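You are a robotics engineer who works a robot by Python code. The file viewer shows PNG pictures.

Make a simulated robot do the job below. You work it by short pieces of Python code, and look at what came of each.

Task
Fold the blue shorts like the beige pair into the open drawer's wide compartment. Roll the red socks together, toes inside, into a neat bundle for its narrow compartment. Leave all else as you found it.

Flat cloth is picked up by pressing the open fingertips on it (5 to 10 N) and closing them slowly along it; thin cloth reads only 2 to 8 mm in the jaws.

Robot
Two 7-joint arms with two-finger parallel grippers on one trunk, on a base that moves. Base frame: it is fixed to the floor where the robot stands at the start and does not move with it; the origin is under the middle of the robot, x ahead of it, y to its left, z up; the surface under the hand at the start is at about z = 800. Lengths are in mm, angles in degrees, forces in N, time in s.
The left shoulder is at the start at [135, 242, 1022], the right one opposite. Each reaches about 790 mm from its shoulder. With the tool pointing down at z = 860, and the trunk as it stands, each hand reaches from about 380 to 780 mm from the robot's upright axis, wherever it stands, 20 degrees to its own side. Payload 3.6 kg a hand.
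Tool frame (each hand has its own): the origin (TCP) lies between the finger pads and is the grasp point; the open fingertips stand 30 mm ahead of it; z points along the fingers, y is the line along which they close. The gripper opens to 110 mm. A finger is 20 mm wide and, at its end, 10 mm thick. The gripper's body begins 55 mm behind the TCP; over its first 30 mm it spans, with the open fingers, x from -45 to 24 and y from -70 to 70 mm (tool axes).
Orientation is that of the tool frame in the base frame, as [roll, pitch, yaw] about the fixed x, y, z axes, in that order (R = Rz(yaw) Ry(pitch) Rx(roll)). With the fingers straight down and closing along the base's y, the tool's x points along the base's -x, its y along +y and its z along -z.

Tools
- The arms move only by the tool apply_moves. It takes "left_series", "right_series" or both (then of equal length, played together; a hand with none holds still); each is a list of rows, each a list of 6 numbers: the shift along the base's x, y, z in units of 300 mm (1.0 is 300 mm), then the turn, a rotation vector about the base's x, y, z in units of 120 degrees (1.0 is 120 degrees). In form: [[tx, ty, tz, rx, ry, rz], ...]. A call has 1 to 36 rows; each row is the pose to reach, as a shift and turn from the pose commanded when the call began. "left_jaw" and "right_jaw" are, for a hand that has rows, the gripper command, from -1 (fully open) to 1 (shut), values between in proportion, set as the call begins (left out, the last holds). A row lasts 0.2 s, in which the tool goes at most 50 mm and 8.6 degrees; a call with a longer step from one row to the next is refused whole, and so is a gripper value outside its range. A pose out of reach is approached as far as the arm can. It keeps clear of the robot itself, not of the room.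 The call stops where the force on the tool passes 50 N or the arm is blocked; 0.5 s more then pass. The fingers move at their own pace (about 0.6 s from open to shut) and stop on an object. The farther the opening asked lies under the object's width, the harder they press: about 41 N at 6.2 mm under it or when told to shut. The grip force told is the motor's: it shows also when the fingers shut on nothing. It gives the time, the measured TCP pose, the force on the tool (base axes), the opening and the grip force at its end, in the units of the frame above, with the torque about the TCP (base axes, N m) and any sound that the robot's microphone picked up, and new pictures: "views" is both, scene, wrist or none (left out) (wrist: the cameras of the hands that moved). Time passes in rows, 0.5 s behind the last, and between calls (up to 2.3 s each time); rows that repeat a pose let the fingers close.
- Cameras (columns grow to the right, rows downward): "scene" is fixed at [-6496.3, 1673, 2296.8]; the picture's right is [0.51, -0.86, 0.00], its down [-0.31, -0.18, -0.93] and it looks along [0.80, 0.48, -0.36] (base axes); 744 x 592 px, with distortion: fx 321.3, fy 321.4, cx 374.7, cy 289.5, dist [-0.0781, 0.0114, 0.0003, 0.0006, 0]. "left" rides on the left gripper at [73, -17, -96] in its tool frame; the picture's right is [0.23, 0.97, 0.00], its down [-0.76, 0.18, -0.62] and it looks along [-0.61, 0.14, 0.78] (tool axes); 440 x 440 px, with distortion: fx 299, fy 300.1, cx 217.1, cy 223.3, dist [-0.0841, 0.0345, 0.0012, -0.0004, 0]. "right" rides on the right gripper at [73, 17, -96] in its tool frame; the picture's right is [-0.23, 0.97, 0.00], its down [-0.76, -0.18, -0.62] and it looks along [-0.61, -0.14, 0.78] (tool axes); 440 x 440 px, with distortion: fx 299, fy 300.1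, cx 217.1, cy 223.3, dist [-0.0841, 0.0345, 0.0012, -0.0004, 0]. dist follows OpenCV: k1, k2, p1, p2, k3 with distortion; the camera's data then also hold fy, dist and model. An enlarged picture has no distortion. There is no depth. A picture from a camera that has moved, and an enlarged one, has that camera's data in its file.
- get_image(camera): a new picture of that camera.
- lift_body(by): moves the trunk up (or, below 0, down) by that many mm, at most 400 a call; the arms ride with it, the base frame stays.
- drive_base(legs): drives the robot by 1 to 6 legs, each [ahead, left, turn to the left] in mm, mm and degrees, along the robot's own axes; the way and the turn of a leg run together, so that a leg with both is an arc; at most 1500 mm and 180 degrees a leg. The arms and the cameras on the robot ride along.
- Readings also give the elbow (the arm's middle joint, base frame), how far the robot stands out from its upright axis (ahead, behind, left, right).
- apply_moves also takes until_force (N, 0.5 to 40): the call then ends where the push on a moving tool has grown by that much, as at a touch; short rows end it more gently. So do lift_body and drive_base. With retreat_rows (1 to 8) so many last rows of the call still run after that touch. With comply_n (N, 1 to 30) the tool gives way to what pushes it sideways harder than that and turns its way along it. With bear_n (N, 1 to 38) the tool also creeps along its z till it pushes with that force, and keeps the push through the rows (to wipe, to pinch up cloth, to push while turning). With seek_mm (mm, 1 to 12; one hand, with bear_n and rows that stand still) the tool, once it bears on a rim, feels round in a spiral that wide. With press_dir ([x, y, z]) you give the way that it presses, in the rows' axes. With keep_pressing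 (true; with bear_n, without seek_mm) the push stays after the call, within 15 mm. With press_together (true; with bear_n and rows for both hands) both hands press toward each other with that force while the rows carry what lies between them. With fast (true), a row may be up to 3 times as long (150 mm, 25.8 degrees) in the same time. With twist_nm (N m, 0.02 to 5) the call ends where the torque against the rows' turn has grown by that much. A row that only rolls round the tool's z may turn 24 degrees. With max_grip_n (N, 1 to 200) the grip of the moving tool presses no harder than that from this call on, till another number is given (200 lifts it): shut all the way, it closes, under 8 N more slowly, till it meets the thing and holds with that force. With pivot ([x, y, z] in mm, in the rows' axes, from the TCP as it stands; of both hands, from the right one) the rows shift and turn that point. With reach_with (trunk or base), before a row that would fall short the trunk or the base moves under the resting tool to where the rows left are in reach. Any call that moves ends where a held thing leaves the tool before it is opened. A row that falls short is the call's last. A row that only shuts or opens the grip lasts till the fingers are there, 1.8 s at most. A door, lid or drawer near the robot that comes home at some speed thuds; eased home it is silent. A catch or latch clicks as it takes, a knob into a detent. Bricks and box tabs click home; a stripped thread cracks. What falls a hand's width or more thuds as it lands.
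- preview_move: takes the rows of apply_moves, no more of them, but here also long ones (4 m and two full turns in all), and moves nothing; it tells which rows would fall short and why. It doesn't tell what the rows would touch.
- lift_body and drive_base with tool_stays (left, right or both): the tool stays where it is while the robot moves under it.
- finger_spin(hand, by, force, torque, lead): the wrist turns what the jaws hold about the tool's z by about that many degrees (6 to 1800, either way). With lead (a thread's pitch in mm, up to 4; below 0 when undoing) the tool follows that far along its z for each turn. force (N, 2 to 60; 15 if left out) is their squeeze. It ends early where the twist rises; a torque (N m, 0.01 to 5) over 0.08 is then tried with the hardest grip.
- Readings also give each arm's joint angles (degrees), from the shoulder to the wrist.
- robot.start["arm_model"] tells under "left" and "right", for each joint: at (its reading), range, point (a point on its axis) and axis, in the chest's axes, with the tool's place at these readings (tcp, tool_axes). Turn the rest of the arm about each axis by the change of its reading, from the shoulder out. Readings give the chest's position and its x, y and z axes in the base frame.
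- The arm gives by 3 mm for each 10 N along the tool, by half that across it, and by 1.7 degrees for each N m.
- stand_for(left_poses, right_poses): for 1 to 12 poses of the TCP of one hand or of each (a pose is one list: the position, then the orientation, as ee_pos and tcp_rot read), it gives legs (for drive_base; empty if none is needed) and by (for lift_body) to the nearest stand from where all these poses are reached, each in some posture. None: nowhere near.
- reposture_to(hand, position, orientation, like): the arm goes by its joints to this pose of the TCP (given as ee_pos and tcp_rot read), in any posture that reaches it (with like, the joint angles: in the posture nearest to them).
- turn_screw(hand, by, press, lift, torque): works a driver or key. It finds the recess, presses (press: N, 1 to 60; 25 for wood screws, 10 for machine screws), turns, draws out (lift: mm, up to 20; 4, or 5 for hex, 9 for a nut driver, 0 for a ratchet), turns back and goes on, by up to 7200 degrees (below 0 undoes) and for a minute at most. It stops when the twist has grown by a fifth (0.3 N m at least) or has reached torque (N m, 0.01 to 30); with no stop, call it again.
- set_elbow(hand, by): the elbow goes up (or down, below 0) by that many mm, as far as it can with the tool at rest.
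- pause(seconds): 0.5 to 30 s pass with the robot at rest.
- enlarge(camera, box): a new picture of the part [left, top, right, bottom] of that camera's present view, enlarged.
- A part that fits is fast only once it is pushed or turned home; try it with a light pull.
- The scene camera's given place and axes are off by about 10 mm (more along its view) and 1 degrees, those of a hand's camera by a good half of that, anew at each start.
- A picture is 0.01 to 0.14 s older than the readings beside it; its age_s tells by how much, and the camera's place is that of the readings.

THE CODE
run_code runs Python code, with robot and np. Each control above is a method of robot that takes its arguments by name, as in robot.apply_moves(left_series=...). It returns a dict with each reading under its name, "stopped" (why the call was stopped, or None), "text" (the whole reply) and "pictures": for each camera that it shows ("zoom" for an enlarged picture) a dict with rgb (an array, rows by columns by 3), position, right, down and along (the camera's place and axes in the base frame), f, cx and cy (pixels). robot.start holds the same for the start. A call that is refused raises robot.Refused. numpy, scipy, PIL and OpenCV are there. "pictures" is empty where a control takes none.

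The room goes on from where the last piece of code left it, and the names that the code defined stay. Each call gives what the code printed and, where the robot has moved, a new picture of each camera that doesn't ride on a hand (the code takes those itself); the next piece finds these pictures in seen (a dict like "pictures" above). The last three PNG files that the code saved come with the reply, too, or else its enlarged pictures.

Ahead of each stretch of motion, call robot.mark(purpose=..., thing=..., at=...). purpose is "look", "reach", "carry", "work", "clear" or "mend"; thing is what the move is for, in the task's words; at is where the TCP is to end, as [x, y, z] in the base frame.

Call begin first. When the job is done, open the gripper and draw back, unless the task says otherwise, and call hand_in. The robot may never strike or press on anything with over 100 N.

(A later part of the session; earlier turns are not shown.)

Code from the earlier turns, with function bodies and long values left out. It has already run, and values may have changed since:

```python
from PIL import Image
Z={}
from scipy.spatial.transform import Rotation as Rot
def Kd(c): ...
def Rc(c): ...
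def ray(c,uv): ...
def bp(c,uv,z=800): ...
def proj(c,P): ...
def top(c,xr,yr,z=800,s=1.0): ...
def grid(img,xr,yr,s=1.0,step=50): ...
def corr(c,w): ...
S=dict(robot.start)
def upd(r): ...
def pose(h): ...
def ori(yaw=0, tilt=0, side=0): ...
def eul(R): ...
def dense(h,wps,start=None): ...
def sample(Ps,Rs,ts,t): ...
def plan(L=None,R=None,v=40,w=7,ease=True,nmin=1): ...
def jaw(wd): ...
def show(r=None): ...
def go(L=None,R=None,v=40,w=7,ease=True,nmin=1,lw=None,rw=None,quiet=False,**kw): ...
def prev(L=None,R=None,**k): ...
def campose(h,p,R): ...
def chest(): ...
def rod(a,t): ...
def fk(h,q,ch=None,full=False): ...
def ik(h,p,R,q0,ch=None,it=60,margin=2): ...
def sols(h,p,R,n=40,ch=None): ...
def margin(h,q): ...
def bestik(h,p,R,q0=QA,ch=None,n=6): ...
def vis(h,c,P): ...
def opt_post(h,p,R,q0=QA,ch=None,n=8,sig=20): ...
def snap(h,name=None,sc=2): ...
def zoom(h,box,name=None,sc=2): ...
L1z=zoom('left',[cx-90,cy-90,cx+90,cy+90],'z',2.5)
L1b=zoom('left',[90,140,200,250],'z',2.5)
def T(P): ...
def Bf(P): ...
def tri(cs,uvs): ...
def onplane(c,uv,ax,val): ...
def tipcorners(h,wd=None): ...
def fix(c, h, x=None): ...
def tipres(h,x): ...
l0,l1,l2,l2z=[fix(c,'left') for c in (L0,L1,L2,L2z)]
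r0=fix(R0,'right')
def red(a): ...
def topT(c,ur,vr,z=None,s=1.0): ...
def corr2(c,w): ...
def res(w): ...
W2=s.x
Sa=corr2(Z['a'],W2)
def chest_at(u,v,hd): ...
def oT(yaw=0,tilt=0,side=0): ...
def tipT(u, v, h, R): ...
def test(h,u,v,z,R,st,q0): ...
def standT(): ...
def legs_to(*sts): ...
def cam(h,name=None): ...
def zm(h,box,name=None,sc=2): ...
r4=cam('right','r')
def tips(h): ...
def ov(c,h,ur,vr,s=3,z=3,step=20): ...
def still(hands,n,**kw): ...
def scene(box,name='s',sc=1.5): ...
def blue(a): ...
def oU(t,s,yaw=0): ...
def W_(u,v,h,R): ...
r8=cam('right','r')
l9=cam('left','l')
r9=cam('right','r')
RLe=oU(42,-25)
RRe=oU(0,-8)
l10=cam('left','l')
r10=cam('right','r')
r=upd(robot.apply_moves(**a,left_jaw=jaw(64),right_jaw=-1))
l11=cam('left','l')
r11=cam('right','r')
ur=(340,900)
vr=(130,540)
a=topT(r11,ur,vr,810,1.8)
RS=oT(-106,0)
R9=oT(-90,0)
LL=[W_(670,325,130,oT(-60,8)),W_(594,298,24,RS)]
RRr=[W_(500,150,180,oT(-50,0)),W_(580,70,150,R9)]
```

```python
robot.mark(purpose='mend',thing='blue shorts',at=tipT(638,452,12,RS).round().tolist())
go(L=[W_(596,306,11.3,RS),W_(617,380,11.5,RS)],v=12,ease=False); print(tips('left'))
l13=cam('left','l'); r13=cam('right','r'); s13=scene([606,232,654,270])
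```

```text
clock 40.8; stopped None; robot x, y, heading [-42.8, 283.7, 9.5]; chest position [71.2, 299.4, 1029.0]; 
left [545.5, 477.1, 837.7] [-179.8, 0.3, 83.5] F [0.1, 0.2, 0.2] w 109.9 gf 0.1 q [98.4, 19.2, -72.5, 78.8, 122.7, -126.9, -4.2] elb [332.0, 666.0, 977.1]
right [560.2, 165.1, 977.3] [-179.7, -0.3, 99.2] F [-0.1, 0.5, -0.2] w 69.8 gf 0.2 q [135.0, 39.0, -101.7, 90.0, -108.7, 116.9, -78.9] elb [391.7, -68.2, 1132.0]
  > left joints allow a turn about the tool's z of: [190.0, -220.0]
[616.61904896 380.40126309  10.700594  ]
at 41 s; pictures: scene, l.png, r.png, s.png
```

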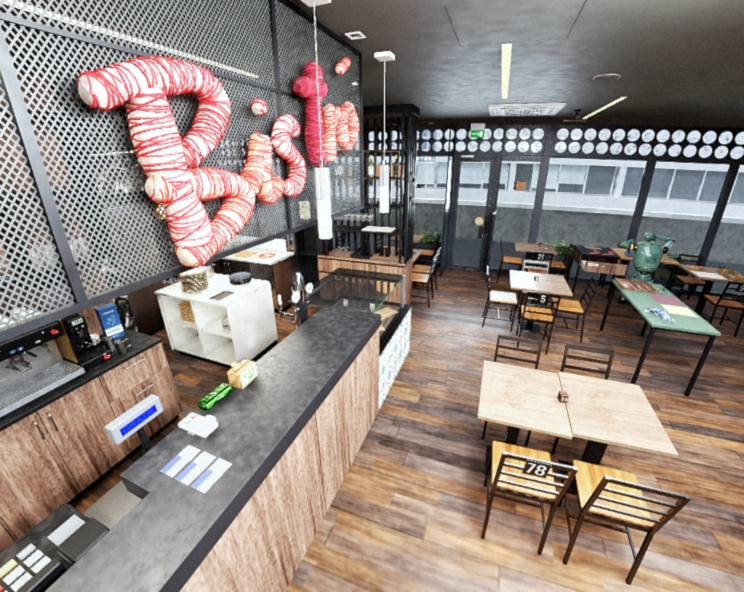

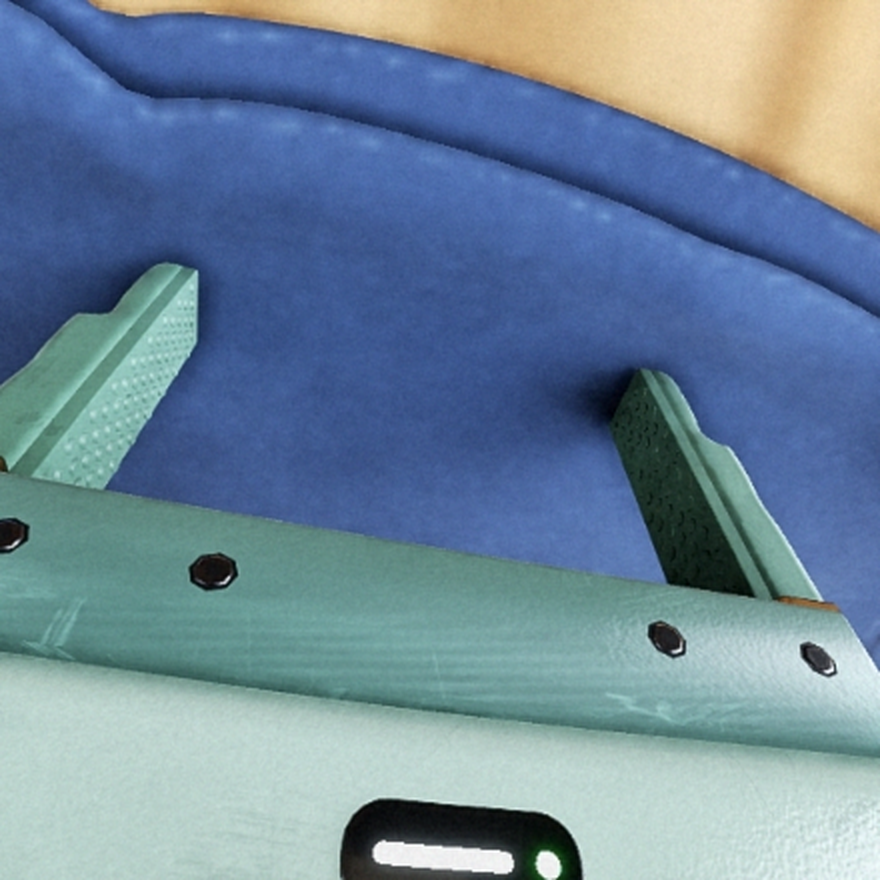

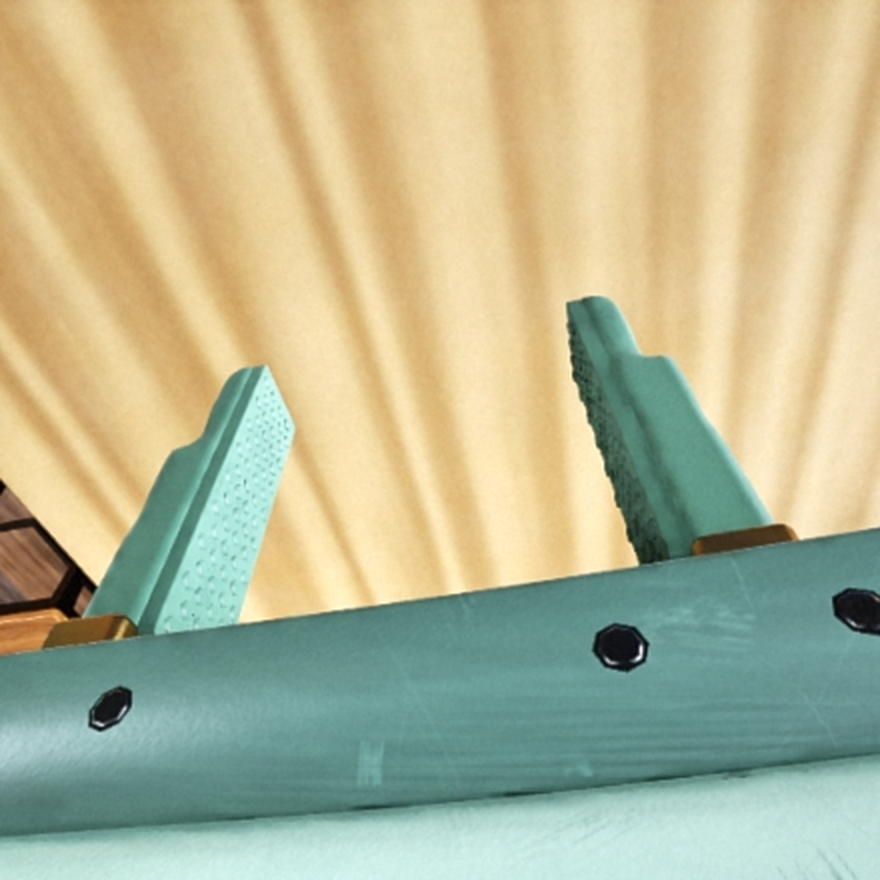

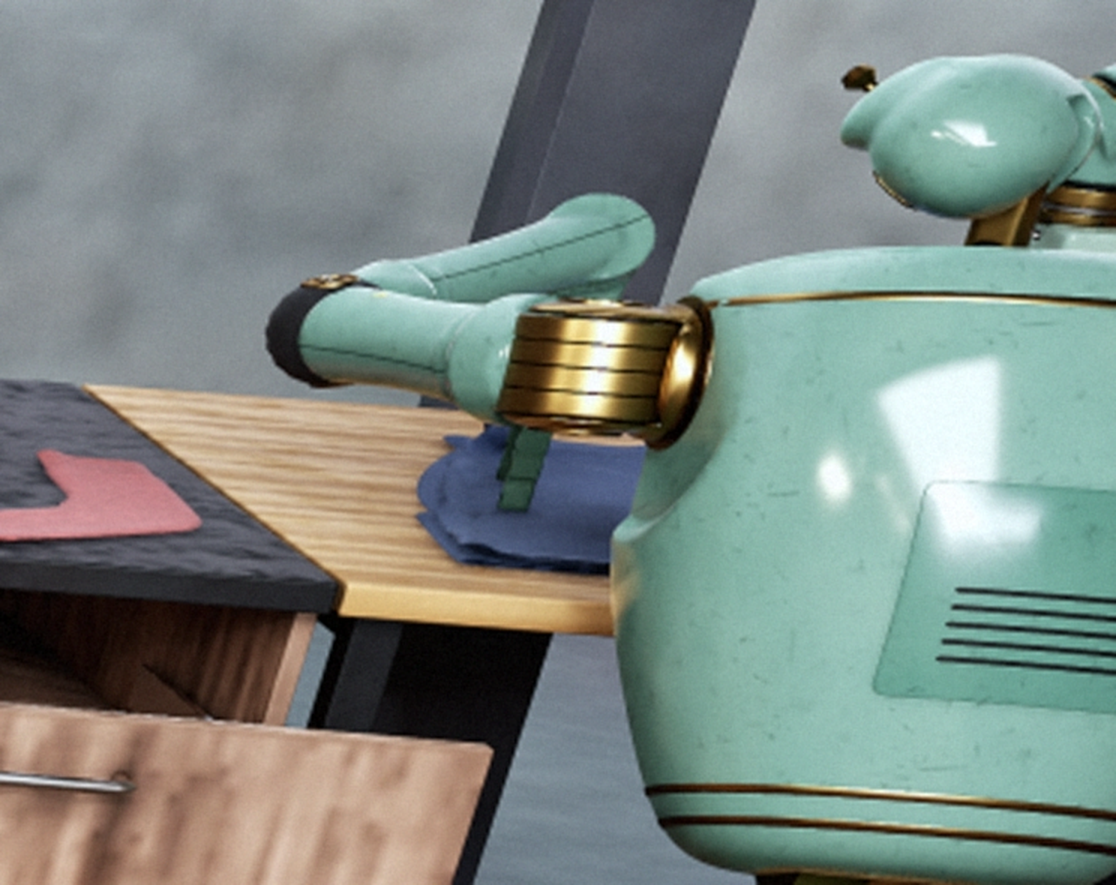

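```python
c=scene([620,248,632,258],'s',1)
uv=proj(c,Bf([[850,350,800]]))[0]; print(uv)
im=Image.fromarray(c['rgb']); im.crop((int(uv[0]-110),int(uv[1]-70),int(uv[0]+130),int(uv[1]+130))).resize((1200,1000),Image.BICUBIC).save('s.png')
grid(topT(l13,(480,780),(300,520),806,3),(480,780),(300,520),3,20).save('z.png')
```

```text
[379.14295236 255.06726048]
at 41 s; pictures: s.png, z.png
```

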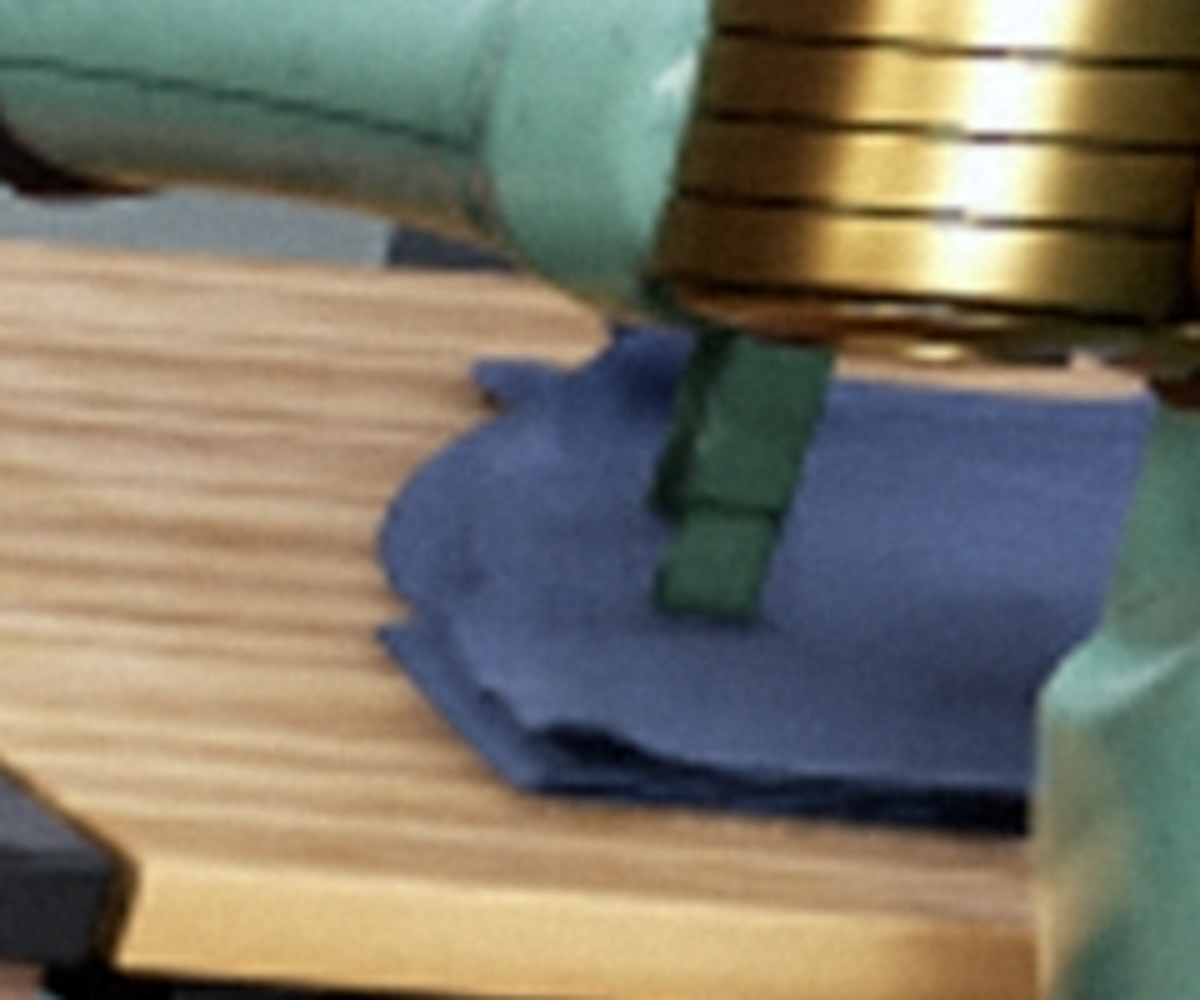

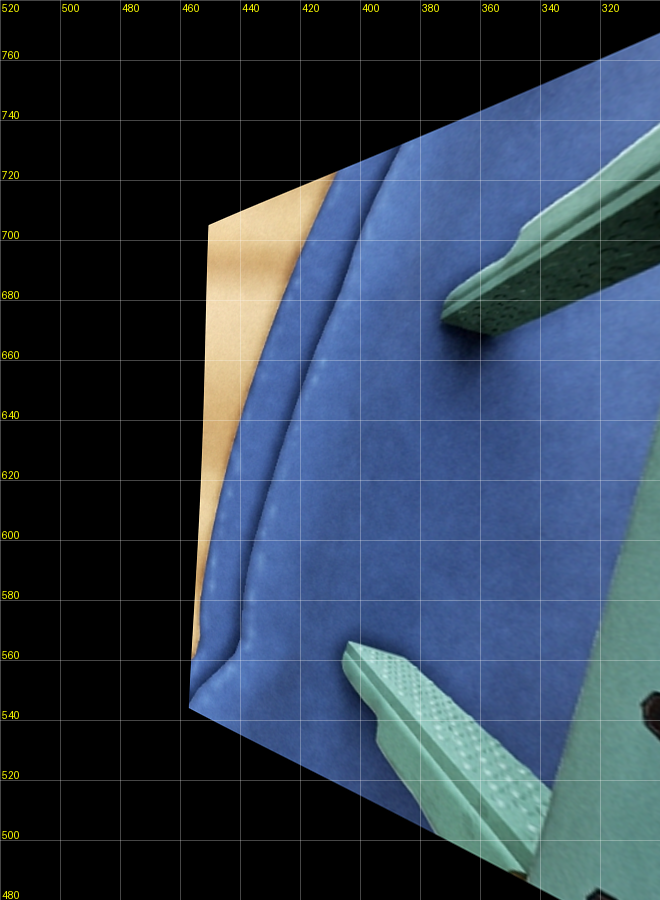

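```python
def tt(cs,uvs):
    p,e=tri(cs,[np.array(u)/2 for u in uvs]); return T(p).round(1),[x.tolist() for x in e]
print('hem R corner',tt([r0,r4],[(282,337),(268,249)]))
print('hem L inner',tt([r8,r9],[(505,78),(224,152)]))
print('hem L outer',tt([r9,r10],[(879,10),(666,163)]))
print('waist L',tt([l9,l10,l11],[(812,354),(594,437),(446,165)]))
print('table far corner', T(bp(l11,np.array([(700,406),(879,252)])/2,797)).round())
l1z=fix(L1z,'left'); l1b=fix(L1b,'left')
for z in (800,810,820,830):
    print(z,'waist',T(bp(l1,np.array([(367,525),(254,468)])/2,z))[:,:2].round().tolist(),'hems',T(bp(l1,np.array([(214,401),(207,384),(279,438)])/2,z))[:,:2].round().tolist(),'fold',T(bp(l1,np.array([(383,316),(551,462)])/2,z))[:,:2].round().tolist())
# scene: heights relative to the cabinet's far edge
print('far edge',T(bp(l1,np.array([(140,428),(360,531)])/2,795)).round())
fe=onplane(Sa,np.array([(180,322),(560,354),(860,377)])/2,0,945); print(fe.round())
for u in (915,930): print(u,onplane(Sa,np.array([(238,329),(350,337),(475,345)])/2,0,u).round().tolist())
print(onplane(Sa,np.array([(628,378),(645,382),(540,367)])/2,0,880).round().tolist())
print(onplane(Sa,np.array([(315,398),(682,428),(500,413),(500,402)])/2,0,686).round().tolist())
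```

```text
hem R corner (array([ 365.8, -131.2,  816.2]), [[-1.4, -0.6], [2.9, 1.8]])
hem L inner (array([369.4, 205.4, 796.1]), [[0.0, 0.1], [-0.0, -0.1]])
hem L outer (array([375.8, 490.3, 790.4]), [[0.2, 0.6], [-0.4, -1.1]])
waist L (array([850.4, 362.1, 802.7]), [[1.0, 0.3], [1.2, -0.4], [-1.1, 0.6]])
table far corner [[988. 602. 797.]
 [816. 598. 797.]]
800 waist [[959.0, 1109.0], [960.0, 920.0]] hems [[891.0, 814.0], [875.0, 794.0], [890.0, 894.0]] fold [[694.0, 819.0], [688.0, 1097.0]]
810 waist [[943.0, 1092.0], [945.0, 909.0]] hems [[878.0, 807.0], [862.0, 787.0], [877.0, 883.0]] fold [[687.0, 811.0], [681.0, 1080.0]]
820 waist [[928.0, 1075.0], [929.0, 898.0]] hems [[865.0, 799.0], [849.0, 780.0], [864.0, 873.0]] fold [[680.0, 804.0], [674.0, 1063.0]]
830 waist [[912.0, 1058.0], [914.0, 887.0]] hems [[851.0, 791.0], [837.0, 773.0], [851.0, 863.0]] fold [[673.0, 796.0], [668.0, 1047.0]]
far edge [[ 998.  803.  795.]
 [ 987. 1127.  795.]]
[[ 945. 1155.  796.]
 [ 945.  851.  794.]
 [ 945.  618.  794.]]
915 [[915.0, 1114.0, 800.0], [915.0, 1025.0, 801.0], [915.0, 926.0, 802.0]]
930 [[930.0, 1111.0, 797.0], [930.0, 1021.0, 797.0], [930.0, 922.0, 799.0]]
[[880.0, 811.0, 791.0], [880.0, 797.0, 788.0], [880.0, 880.0, 794.0]]
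[[686.0, 1093.0, 793.0], [686.0, 813.0, 792.0], [686.0, 951.0, 793.0], [686.0, 953.0, 803.0]]
at 41 s; pictures: none, as the robot has not moved
```

```python
c=scene([540,220,744,400],'s',1.6)
g=dict(Z['a']); g.update(f=1149.0,cx=-718.3,cy=293.7); g=corr2(g,W2)
for z in (700,750,800): print(z,T(bp(g,[(165,256),(332,433),(633,468)],z))[:,:2].round().tolist())
print('legs',T(bp(g,[(125,445),(291,469),(45,488),(16,313),(149,324),(120,283)],0))[:,:2].round().tolist())
ur=(-2200,1200); vr=(-1200,2200)
grid(topT(c,ur,vr,0,.3),ur,vr,.3,200).save('z.png')
```

```text
700 [[-822.0, 997.0], [-2369.0, 973.0], [-2309.0, 293.0]]
750 [[-986.0, 1049.0], [-2486.0, 1026.0], [-2428.0, 367.0]]
800 [[-1149.0, 1102.0], [-2602.0, 1079.0], [-2546.0, 441.0]]
legs [[-1165.0, 1045.0], [-1148.0, 495.0], [-1655.0, 1410.0], [209.0, 1212.0], [292.0, 619.0], [885.0, 612.0]]
at 41 s; pictures: s.png, z.png
```

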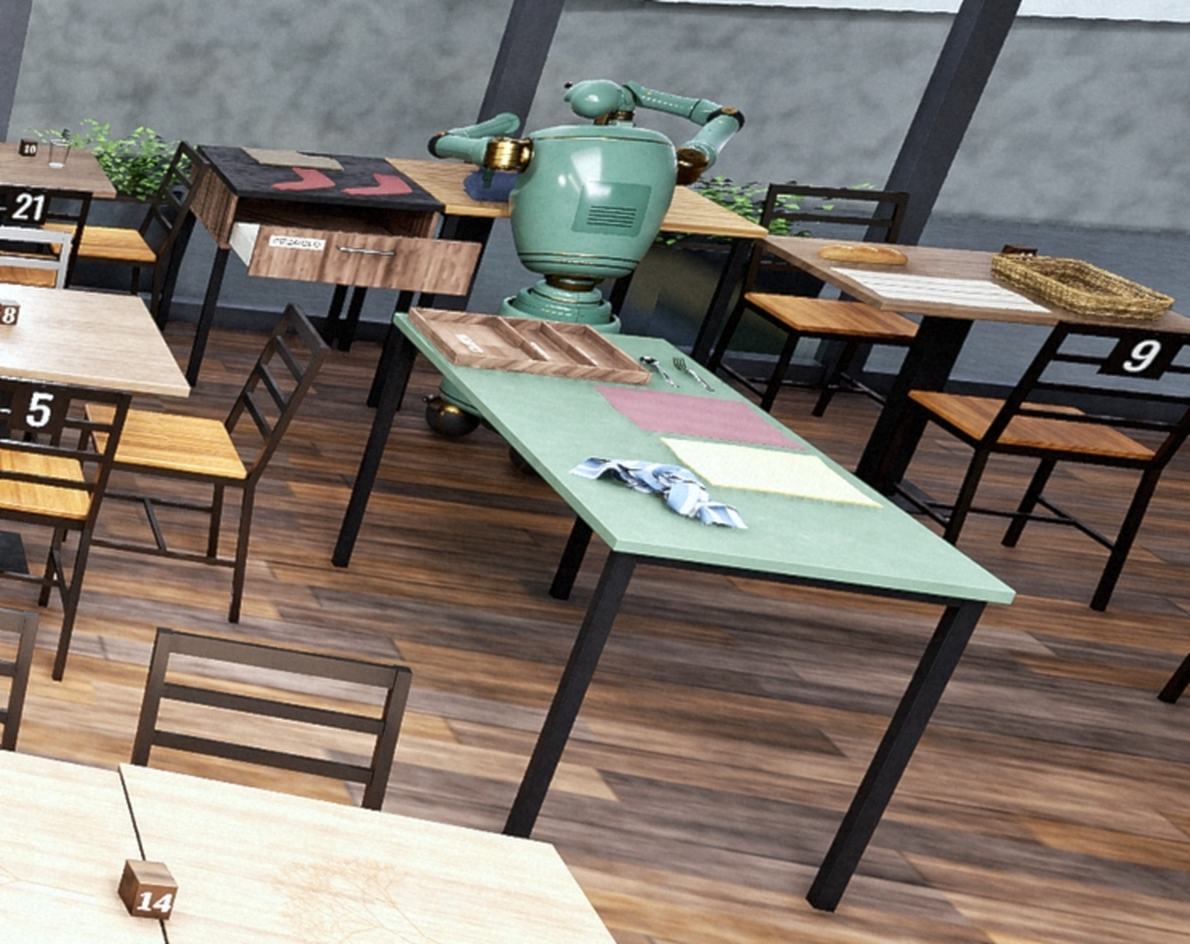

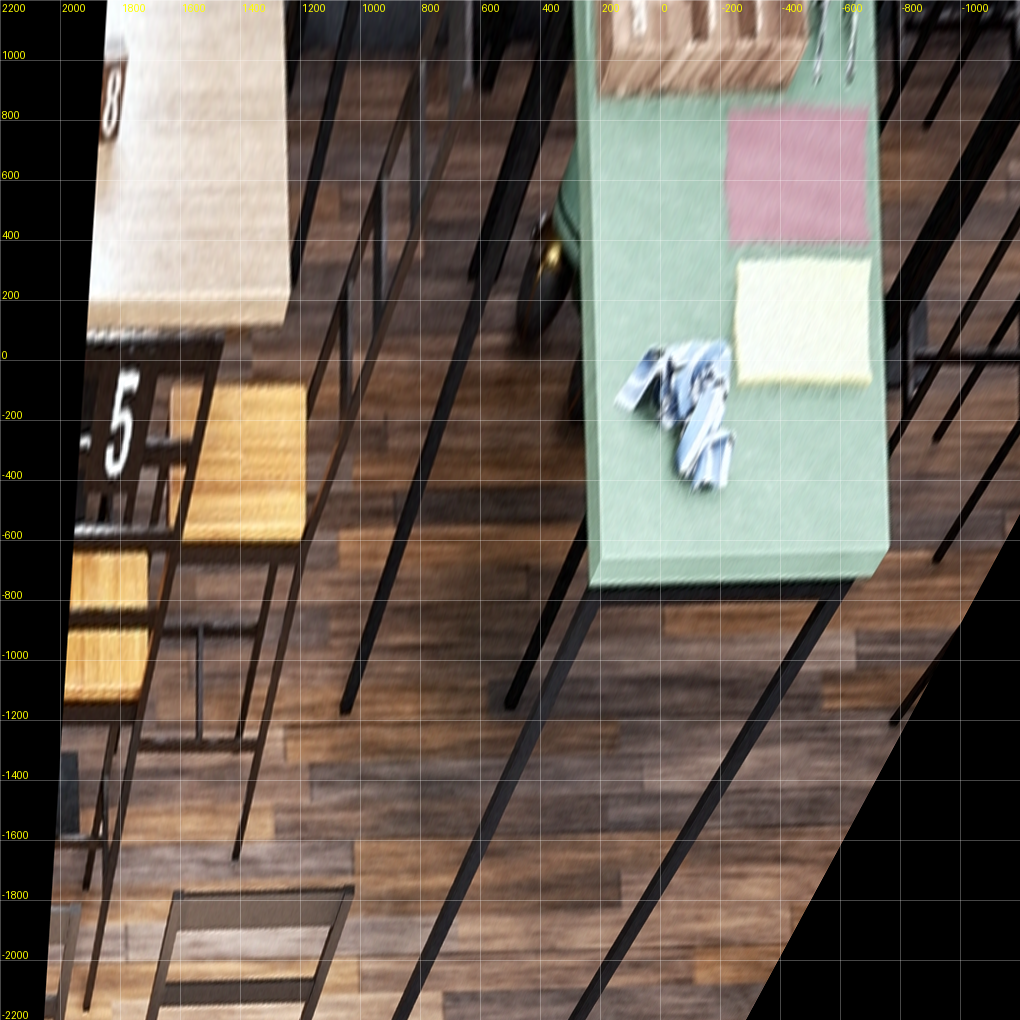

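```python
LL=[W_(610,392,30,oT(-100,0)),W_(588,410,26,R9)]
RRr=[W_(585,165,90,R9),W_(588,206,26,R9)]
prev(L=LL,R=RRr)
robot.mark(purpose='reach',thing='blue shorts',at=tipT(588,410,8,R9).round().tolist())
go(L=LL,R=RRr,lw=80,rw=80,v=32)
l14=cam('left','l'); r14=cam('right','r')
a=ov(l14,'left',(500,680),(330,510),z=9); b=ov(r14,'right',(500,680),(110,290),z=9)
Image.fromarray(np.hstack([np.array(a),np.array(b)])).save('z.png')
```

```text
5 rows: every row is in reach
clock 43.2; stopped None; robot x, y, heading [-42.8, 283.7, 9.5]; chest position [71.2, 299.4, 1029.0]; 
left [512.3, 501.2, 853.3] [180.0, -0.3, 99.5] F [-0.3, 0.5, -0.3] w 79.9 gf 0.1 q [102.6, 27.5, -77.3, 90.2, 127.7, -124.4, 14.9] elb [314.1, 705.8, 998.0]
right [546.3, 300.0, 853.4] [180.0, -0.2, 99.6] F [-0.2, 0.1, -0.2] w 79.9 gf 0.0 q [117.7, 20.9, -98.9, 86.2, -113.0, 102.2, -57.5] elb [438.1, 30.8, 1065.0]
  > left joints allow a turn about the tool's z of: [210.0, -200.0]
  > right joints allow a turn about the tool's z of: [250.0, -110.0]
at 43 s; pictures: scene, l.png, r.png, z.png
```

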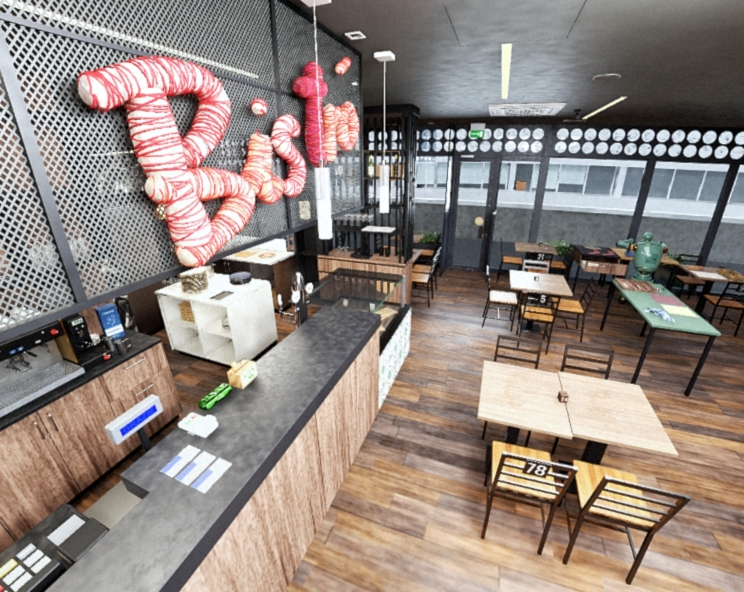

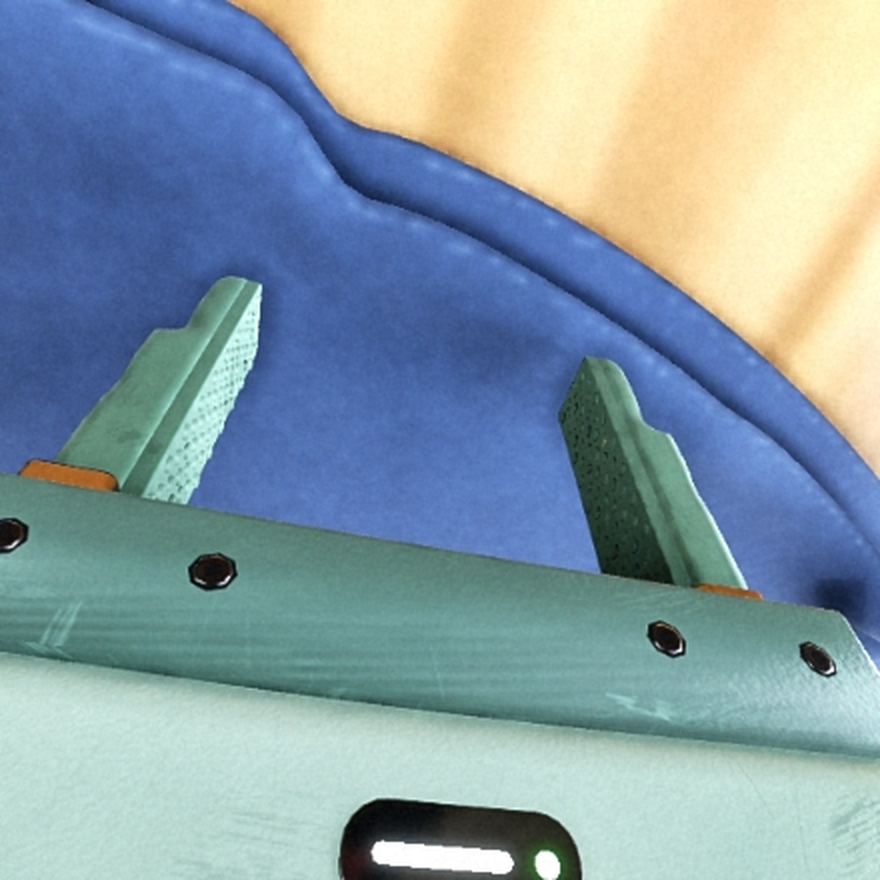

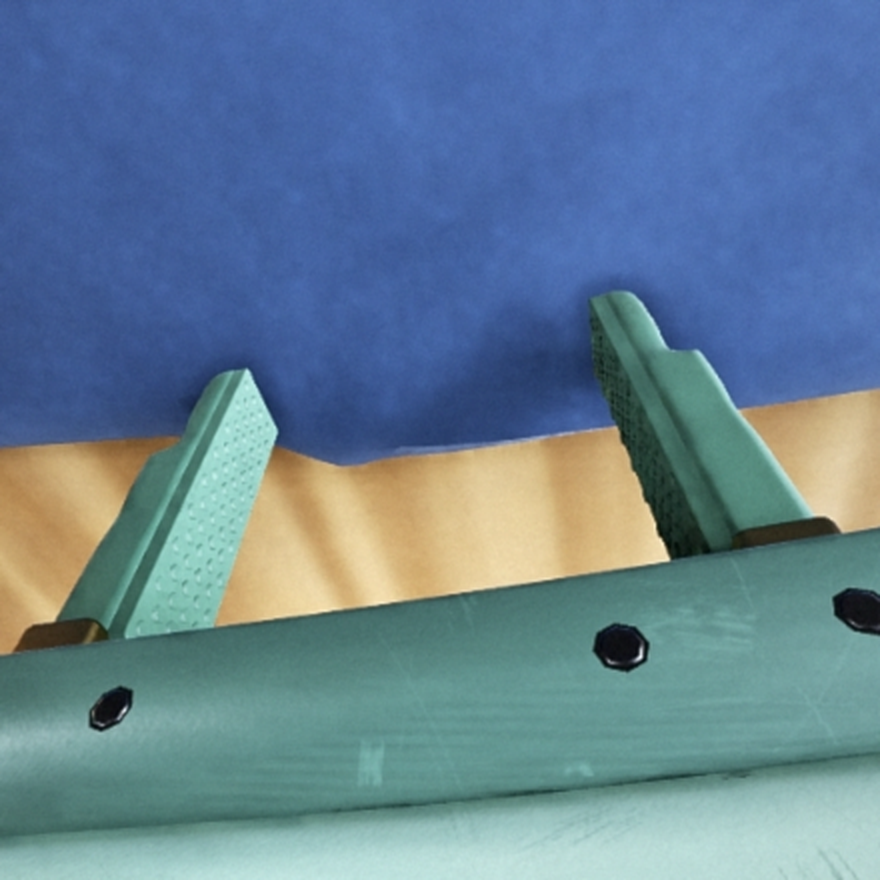

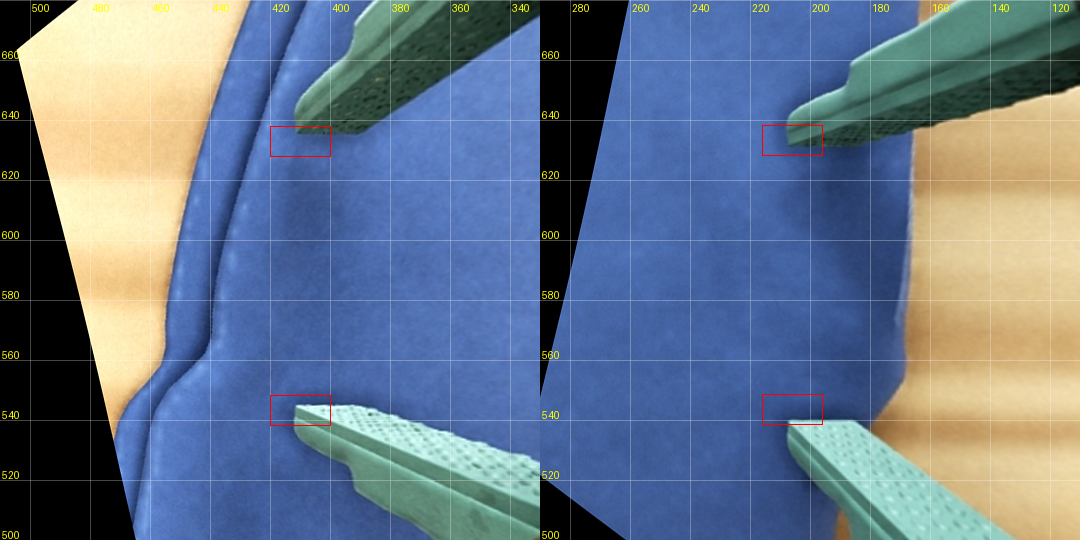

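```python
robot.mark(purpose='reach',thing='blue shorts',at=tipT(588,407,8,R9).round().tolist())
go(L=[W_(588,406,4,R9)],R=[W_(588,205,4,R9)],v=6,ease=False,until_force=3,quiet=True)
still(['left','right'],4,bear_n=8,press_dir=[0,0,-1])
robot.mark(purpose='work',thing='blue shorts',at=S['left_ee_pos'])
still(['left','right'],8,lw=0,rw=0,bear_n=8,press_dir=[0,0,-1],max_grip_n=35)
l15=cam('left','l'); r15=cam('right','r'); s15=scene([606,232,654,270])
```

```text
clock 45.7; stopped None; robot x, y, heading [-42.8, 283.7, 9.5]; chest position [70.0, 299.4, 1029.3]; 
left [513.2, 497.9, 834.1] [179.9, -0.2, 99.5] F [-0.4, 1.2, 7.8] w 79.9 gf 0.0 q [100.0, 26.9, -77.2, 89.7, 124.3, -122.6, 13.5] elb [314.0, 703.0, 985.0]
right [546.1, 299.1, 831.7] [179.9, 0.2, 99.6] F [0.6, 0.5, 7.1] w 79.7 gf 0.1 q [115.5, 20.7, -99.8, 86.2, -114.2, 100.1, -56.3] elb [440.1, 32.1, 1053.0]
  > left joints allow a turn about the tool's z of: [210.0, -200.0]
  > right joints allow a turn about the tool's z of: [250.0, -120.0]
[588.4 406.5   7.1] [588.  204.8   4.7]
clock 50.0; stopped None; robot x, y, heading [-42.8, 283.7, 9.5]; chest position [69.9, 299.5, 1029.1]; 
left [513.1, 497.7, 835.5] [179.7, -0.1, 99.6] F [1.8, 0.9, 8.1] w 8.9 gf 29.2 q [100.2, 27.0, -77.2, 90.0, 124.2, -122.4, 13.7] elb [314.0, 704.0, 986.1]
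right [545.5, 299.5, 832.4] [179.8, 0.0, 99.1] F [-1.3, 1.0, 8.5] w 8.4 gf 31.0 q [115.5, 20.8, -99.7, 86.4, -114.2, 100.0, -55.7] elb [440.1, 32.1, 1053.0]
  > left joints allow a turn about the tool's z of: [210.0, -200.0]
  > right joints allow a turn about the tool's z of: [250.0, -120.0]
[588.4 406.2   8.5] [587.6 205.4   5.4]
at 50 s; pictures: scene, l.png, r.png, s.png
```

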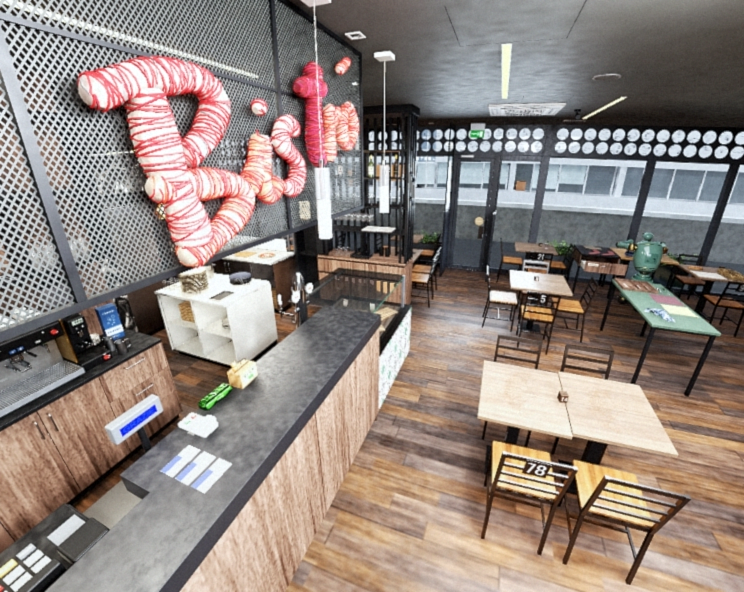

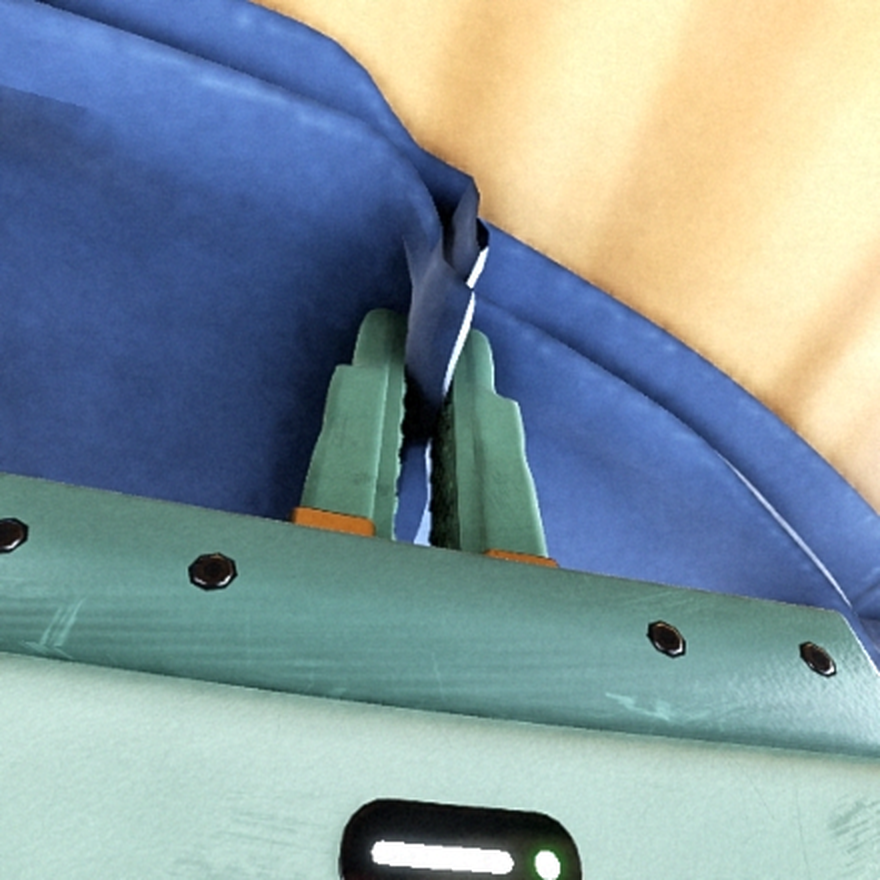

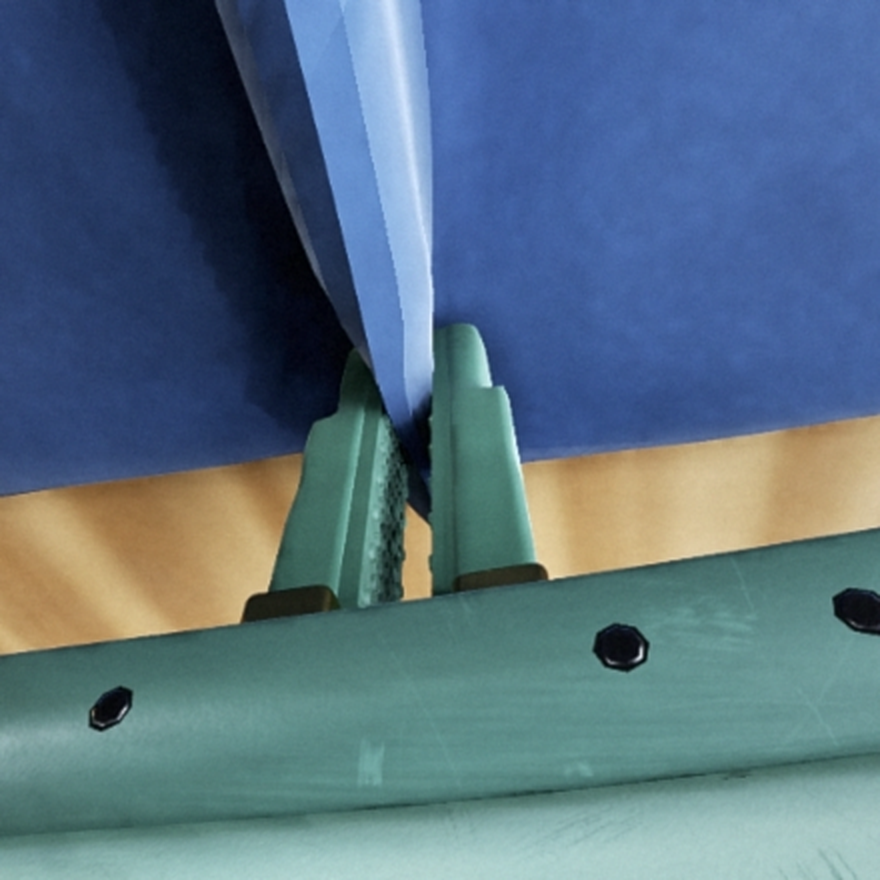

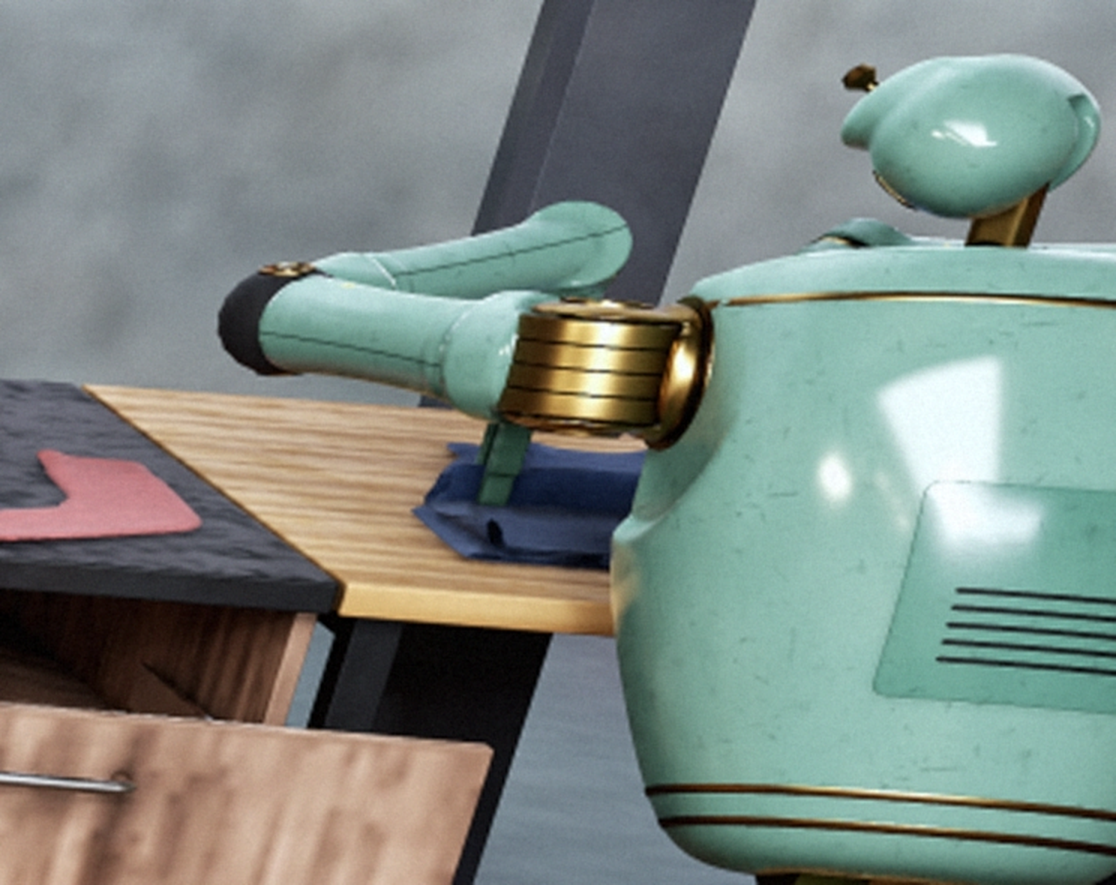

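```python
LL=[W_(588,406,120,R9),W_(580,406,250,R9)]
RRr=[W_(588,205,118,R9),W_(580,205,248,R9)]
r=prev(L=LL,R=RRr,v=25)
if 'every row' in r['text']:
    robot.mark(purpose='work',thing='blue shorts',at=LL[-1][0].round().tolist())
    go(L=LL,R=RRr,v=25)
    l16=cam('left','l'); r16=cam('right','r'); s16=scene([606,226,654,264])
```

```text
10 rows: left hand would fall short: row 10 (row 10: joint 5 at its end (1 is at the shoulder); short by 5.0 mm and 0.0 degrees; another posture of the arm reaches the last pose; with reach_with the robot looks for a place from which the rows are in reach)
at 50 s; pictures: scene
```

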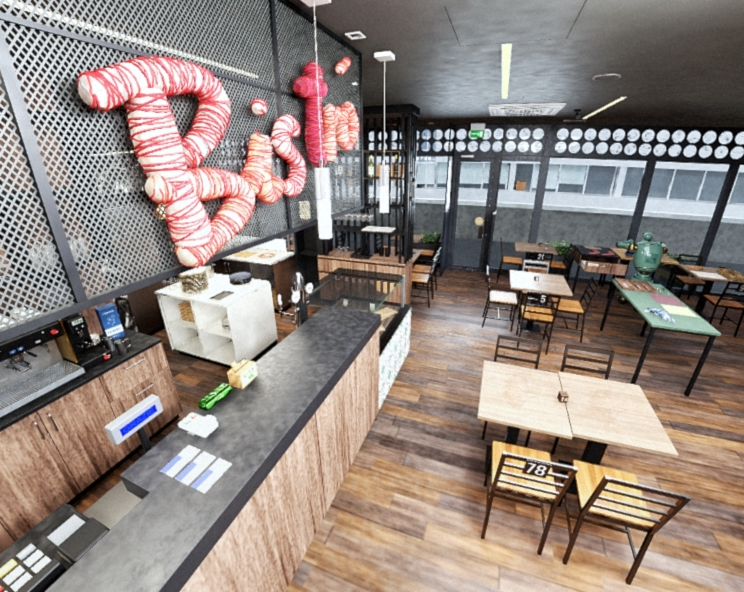

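```python
def oV(t,yaw=-90): return Rot.from_rotvec(-np.radians(t)*Bf([0,1.,0]))*oT(yaw,0)
LL=[W_(588,406,120,oV(3)),W_(588,406,245,oV(12))]
RRr=[W_(588,205,118,oV(3)),W_(588,205,243,oV(12))]
r=prev(L=LL,R=RRr,v=25)
if 'every row' in r['text']:
    robot.mark(purpose='work',thing='blue shorts',at=LL[-1][0].round().tolist())
    go(L=LL,R=RRr,v=25)
    l16=cam('left','l'); r16=cam('right','r'); s16=scene([606,226,654,264])
```

```text
10 rows: every row is in reach
clock 52.5; stopped None; robot x, y, heading [-42.8, 283.7, 9.5]; chest position [71.5, 299.7, 1028.7]; 
left [507.4, 496.9, 1067.1] [168.5, 0.1, 99.3] F [0.1, -0.2, -1.7] w 7.9 gf 33.4 q [131.3, 25.5, -79.2, 84.9, 148.9, -134.6, 21.4] elb [295.9, 692.9, 1140.0]
right [540.9, 298.0, 1065.5] [168.1, 0.3, 100.0] F [-0.5, 0.7, -1.8] w 8.4 gf 32.0 q [142.4, 19.5, -96.0, 81.7, -108.8, 116.0, -67.3] elb [394.0, 31.0, 1188.1]
  > left joints allow a turn about the tool's z of: [210.0, -190.0]
  > right joints allow a turn about the tool's z of: [260.0, -100.0]
at 54 s; pictures: scene, l.png, r.png, s.png
```

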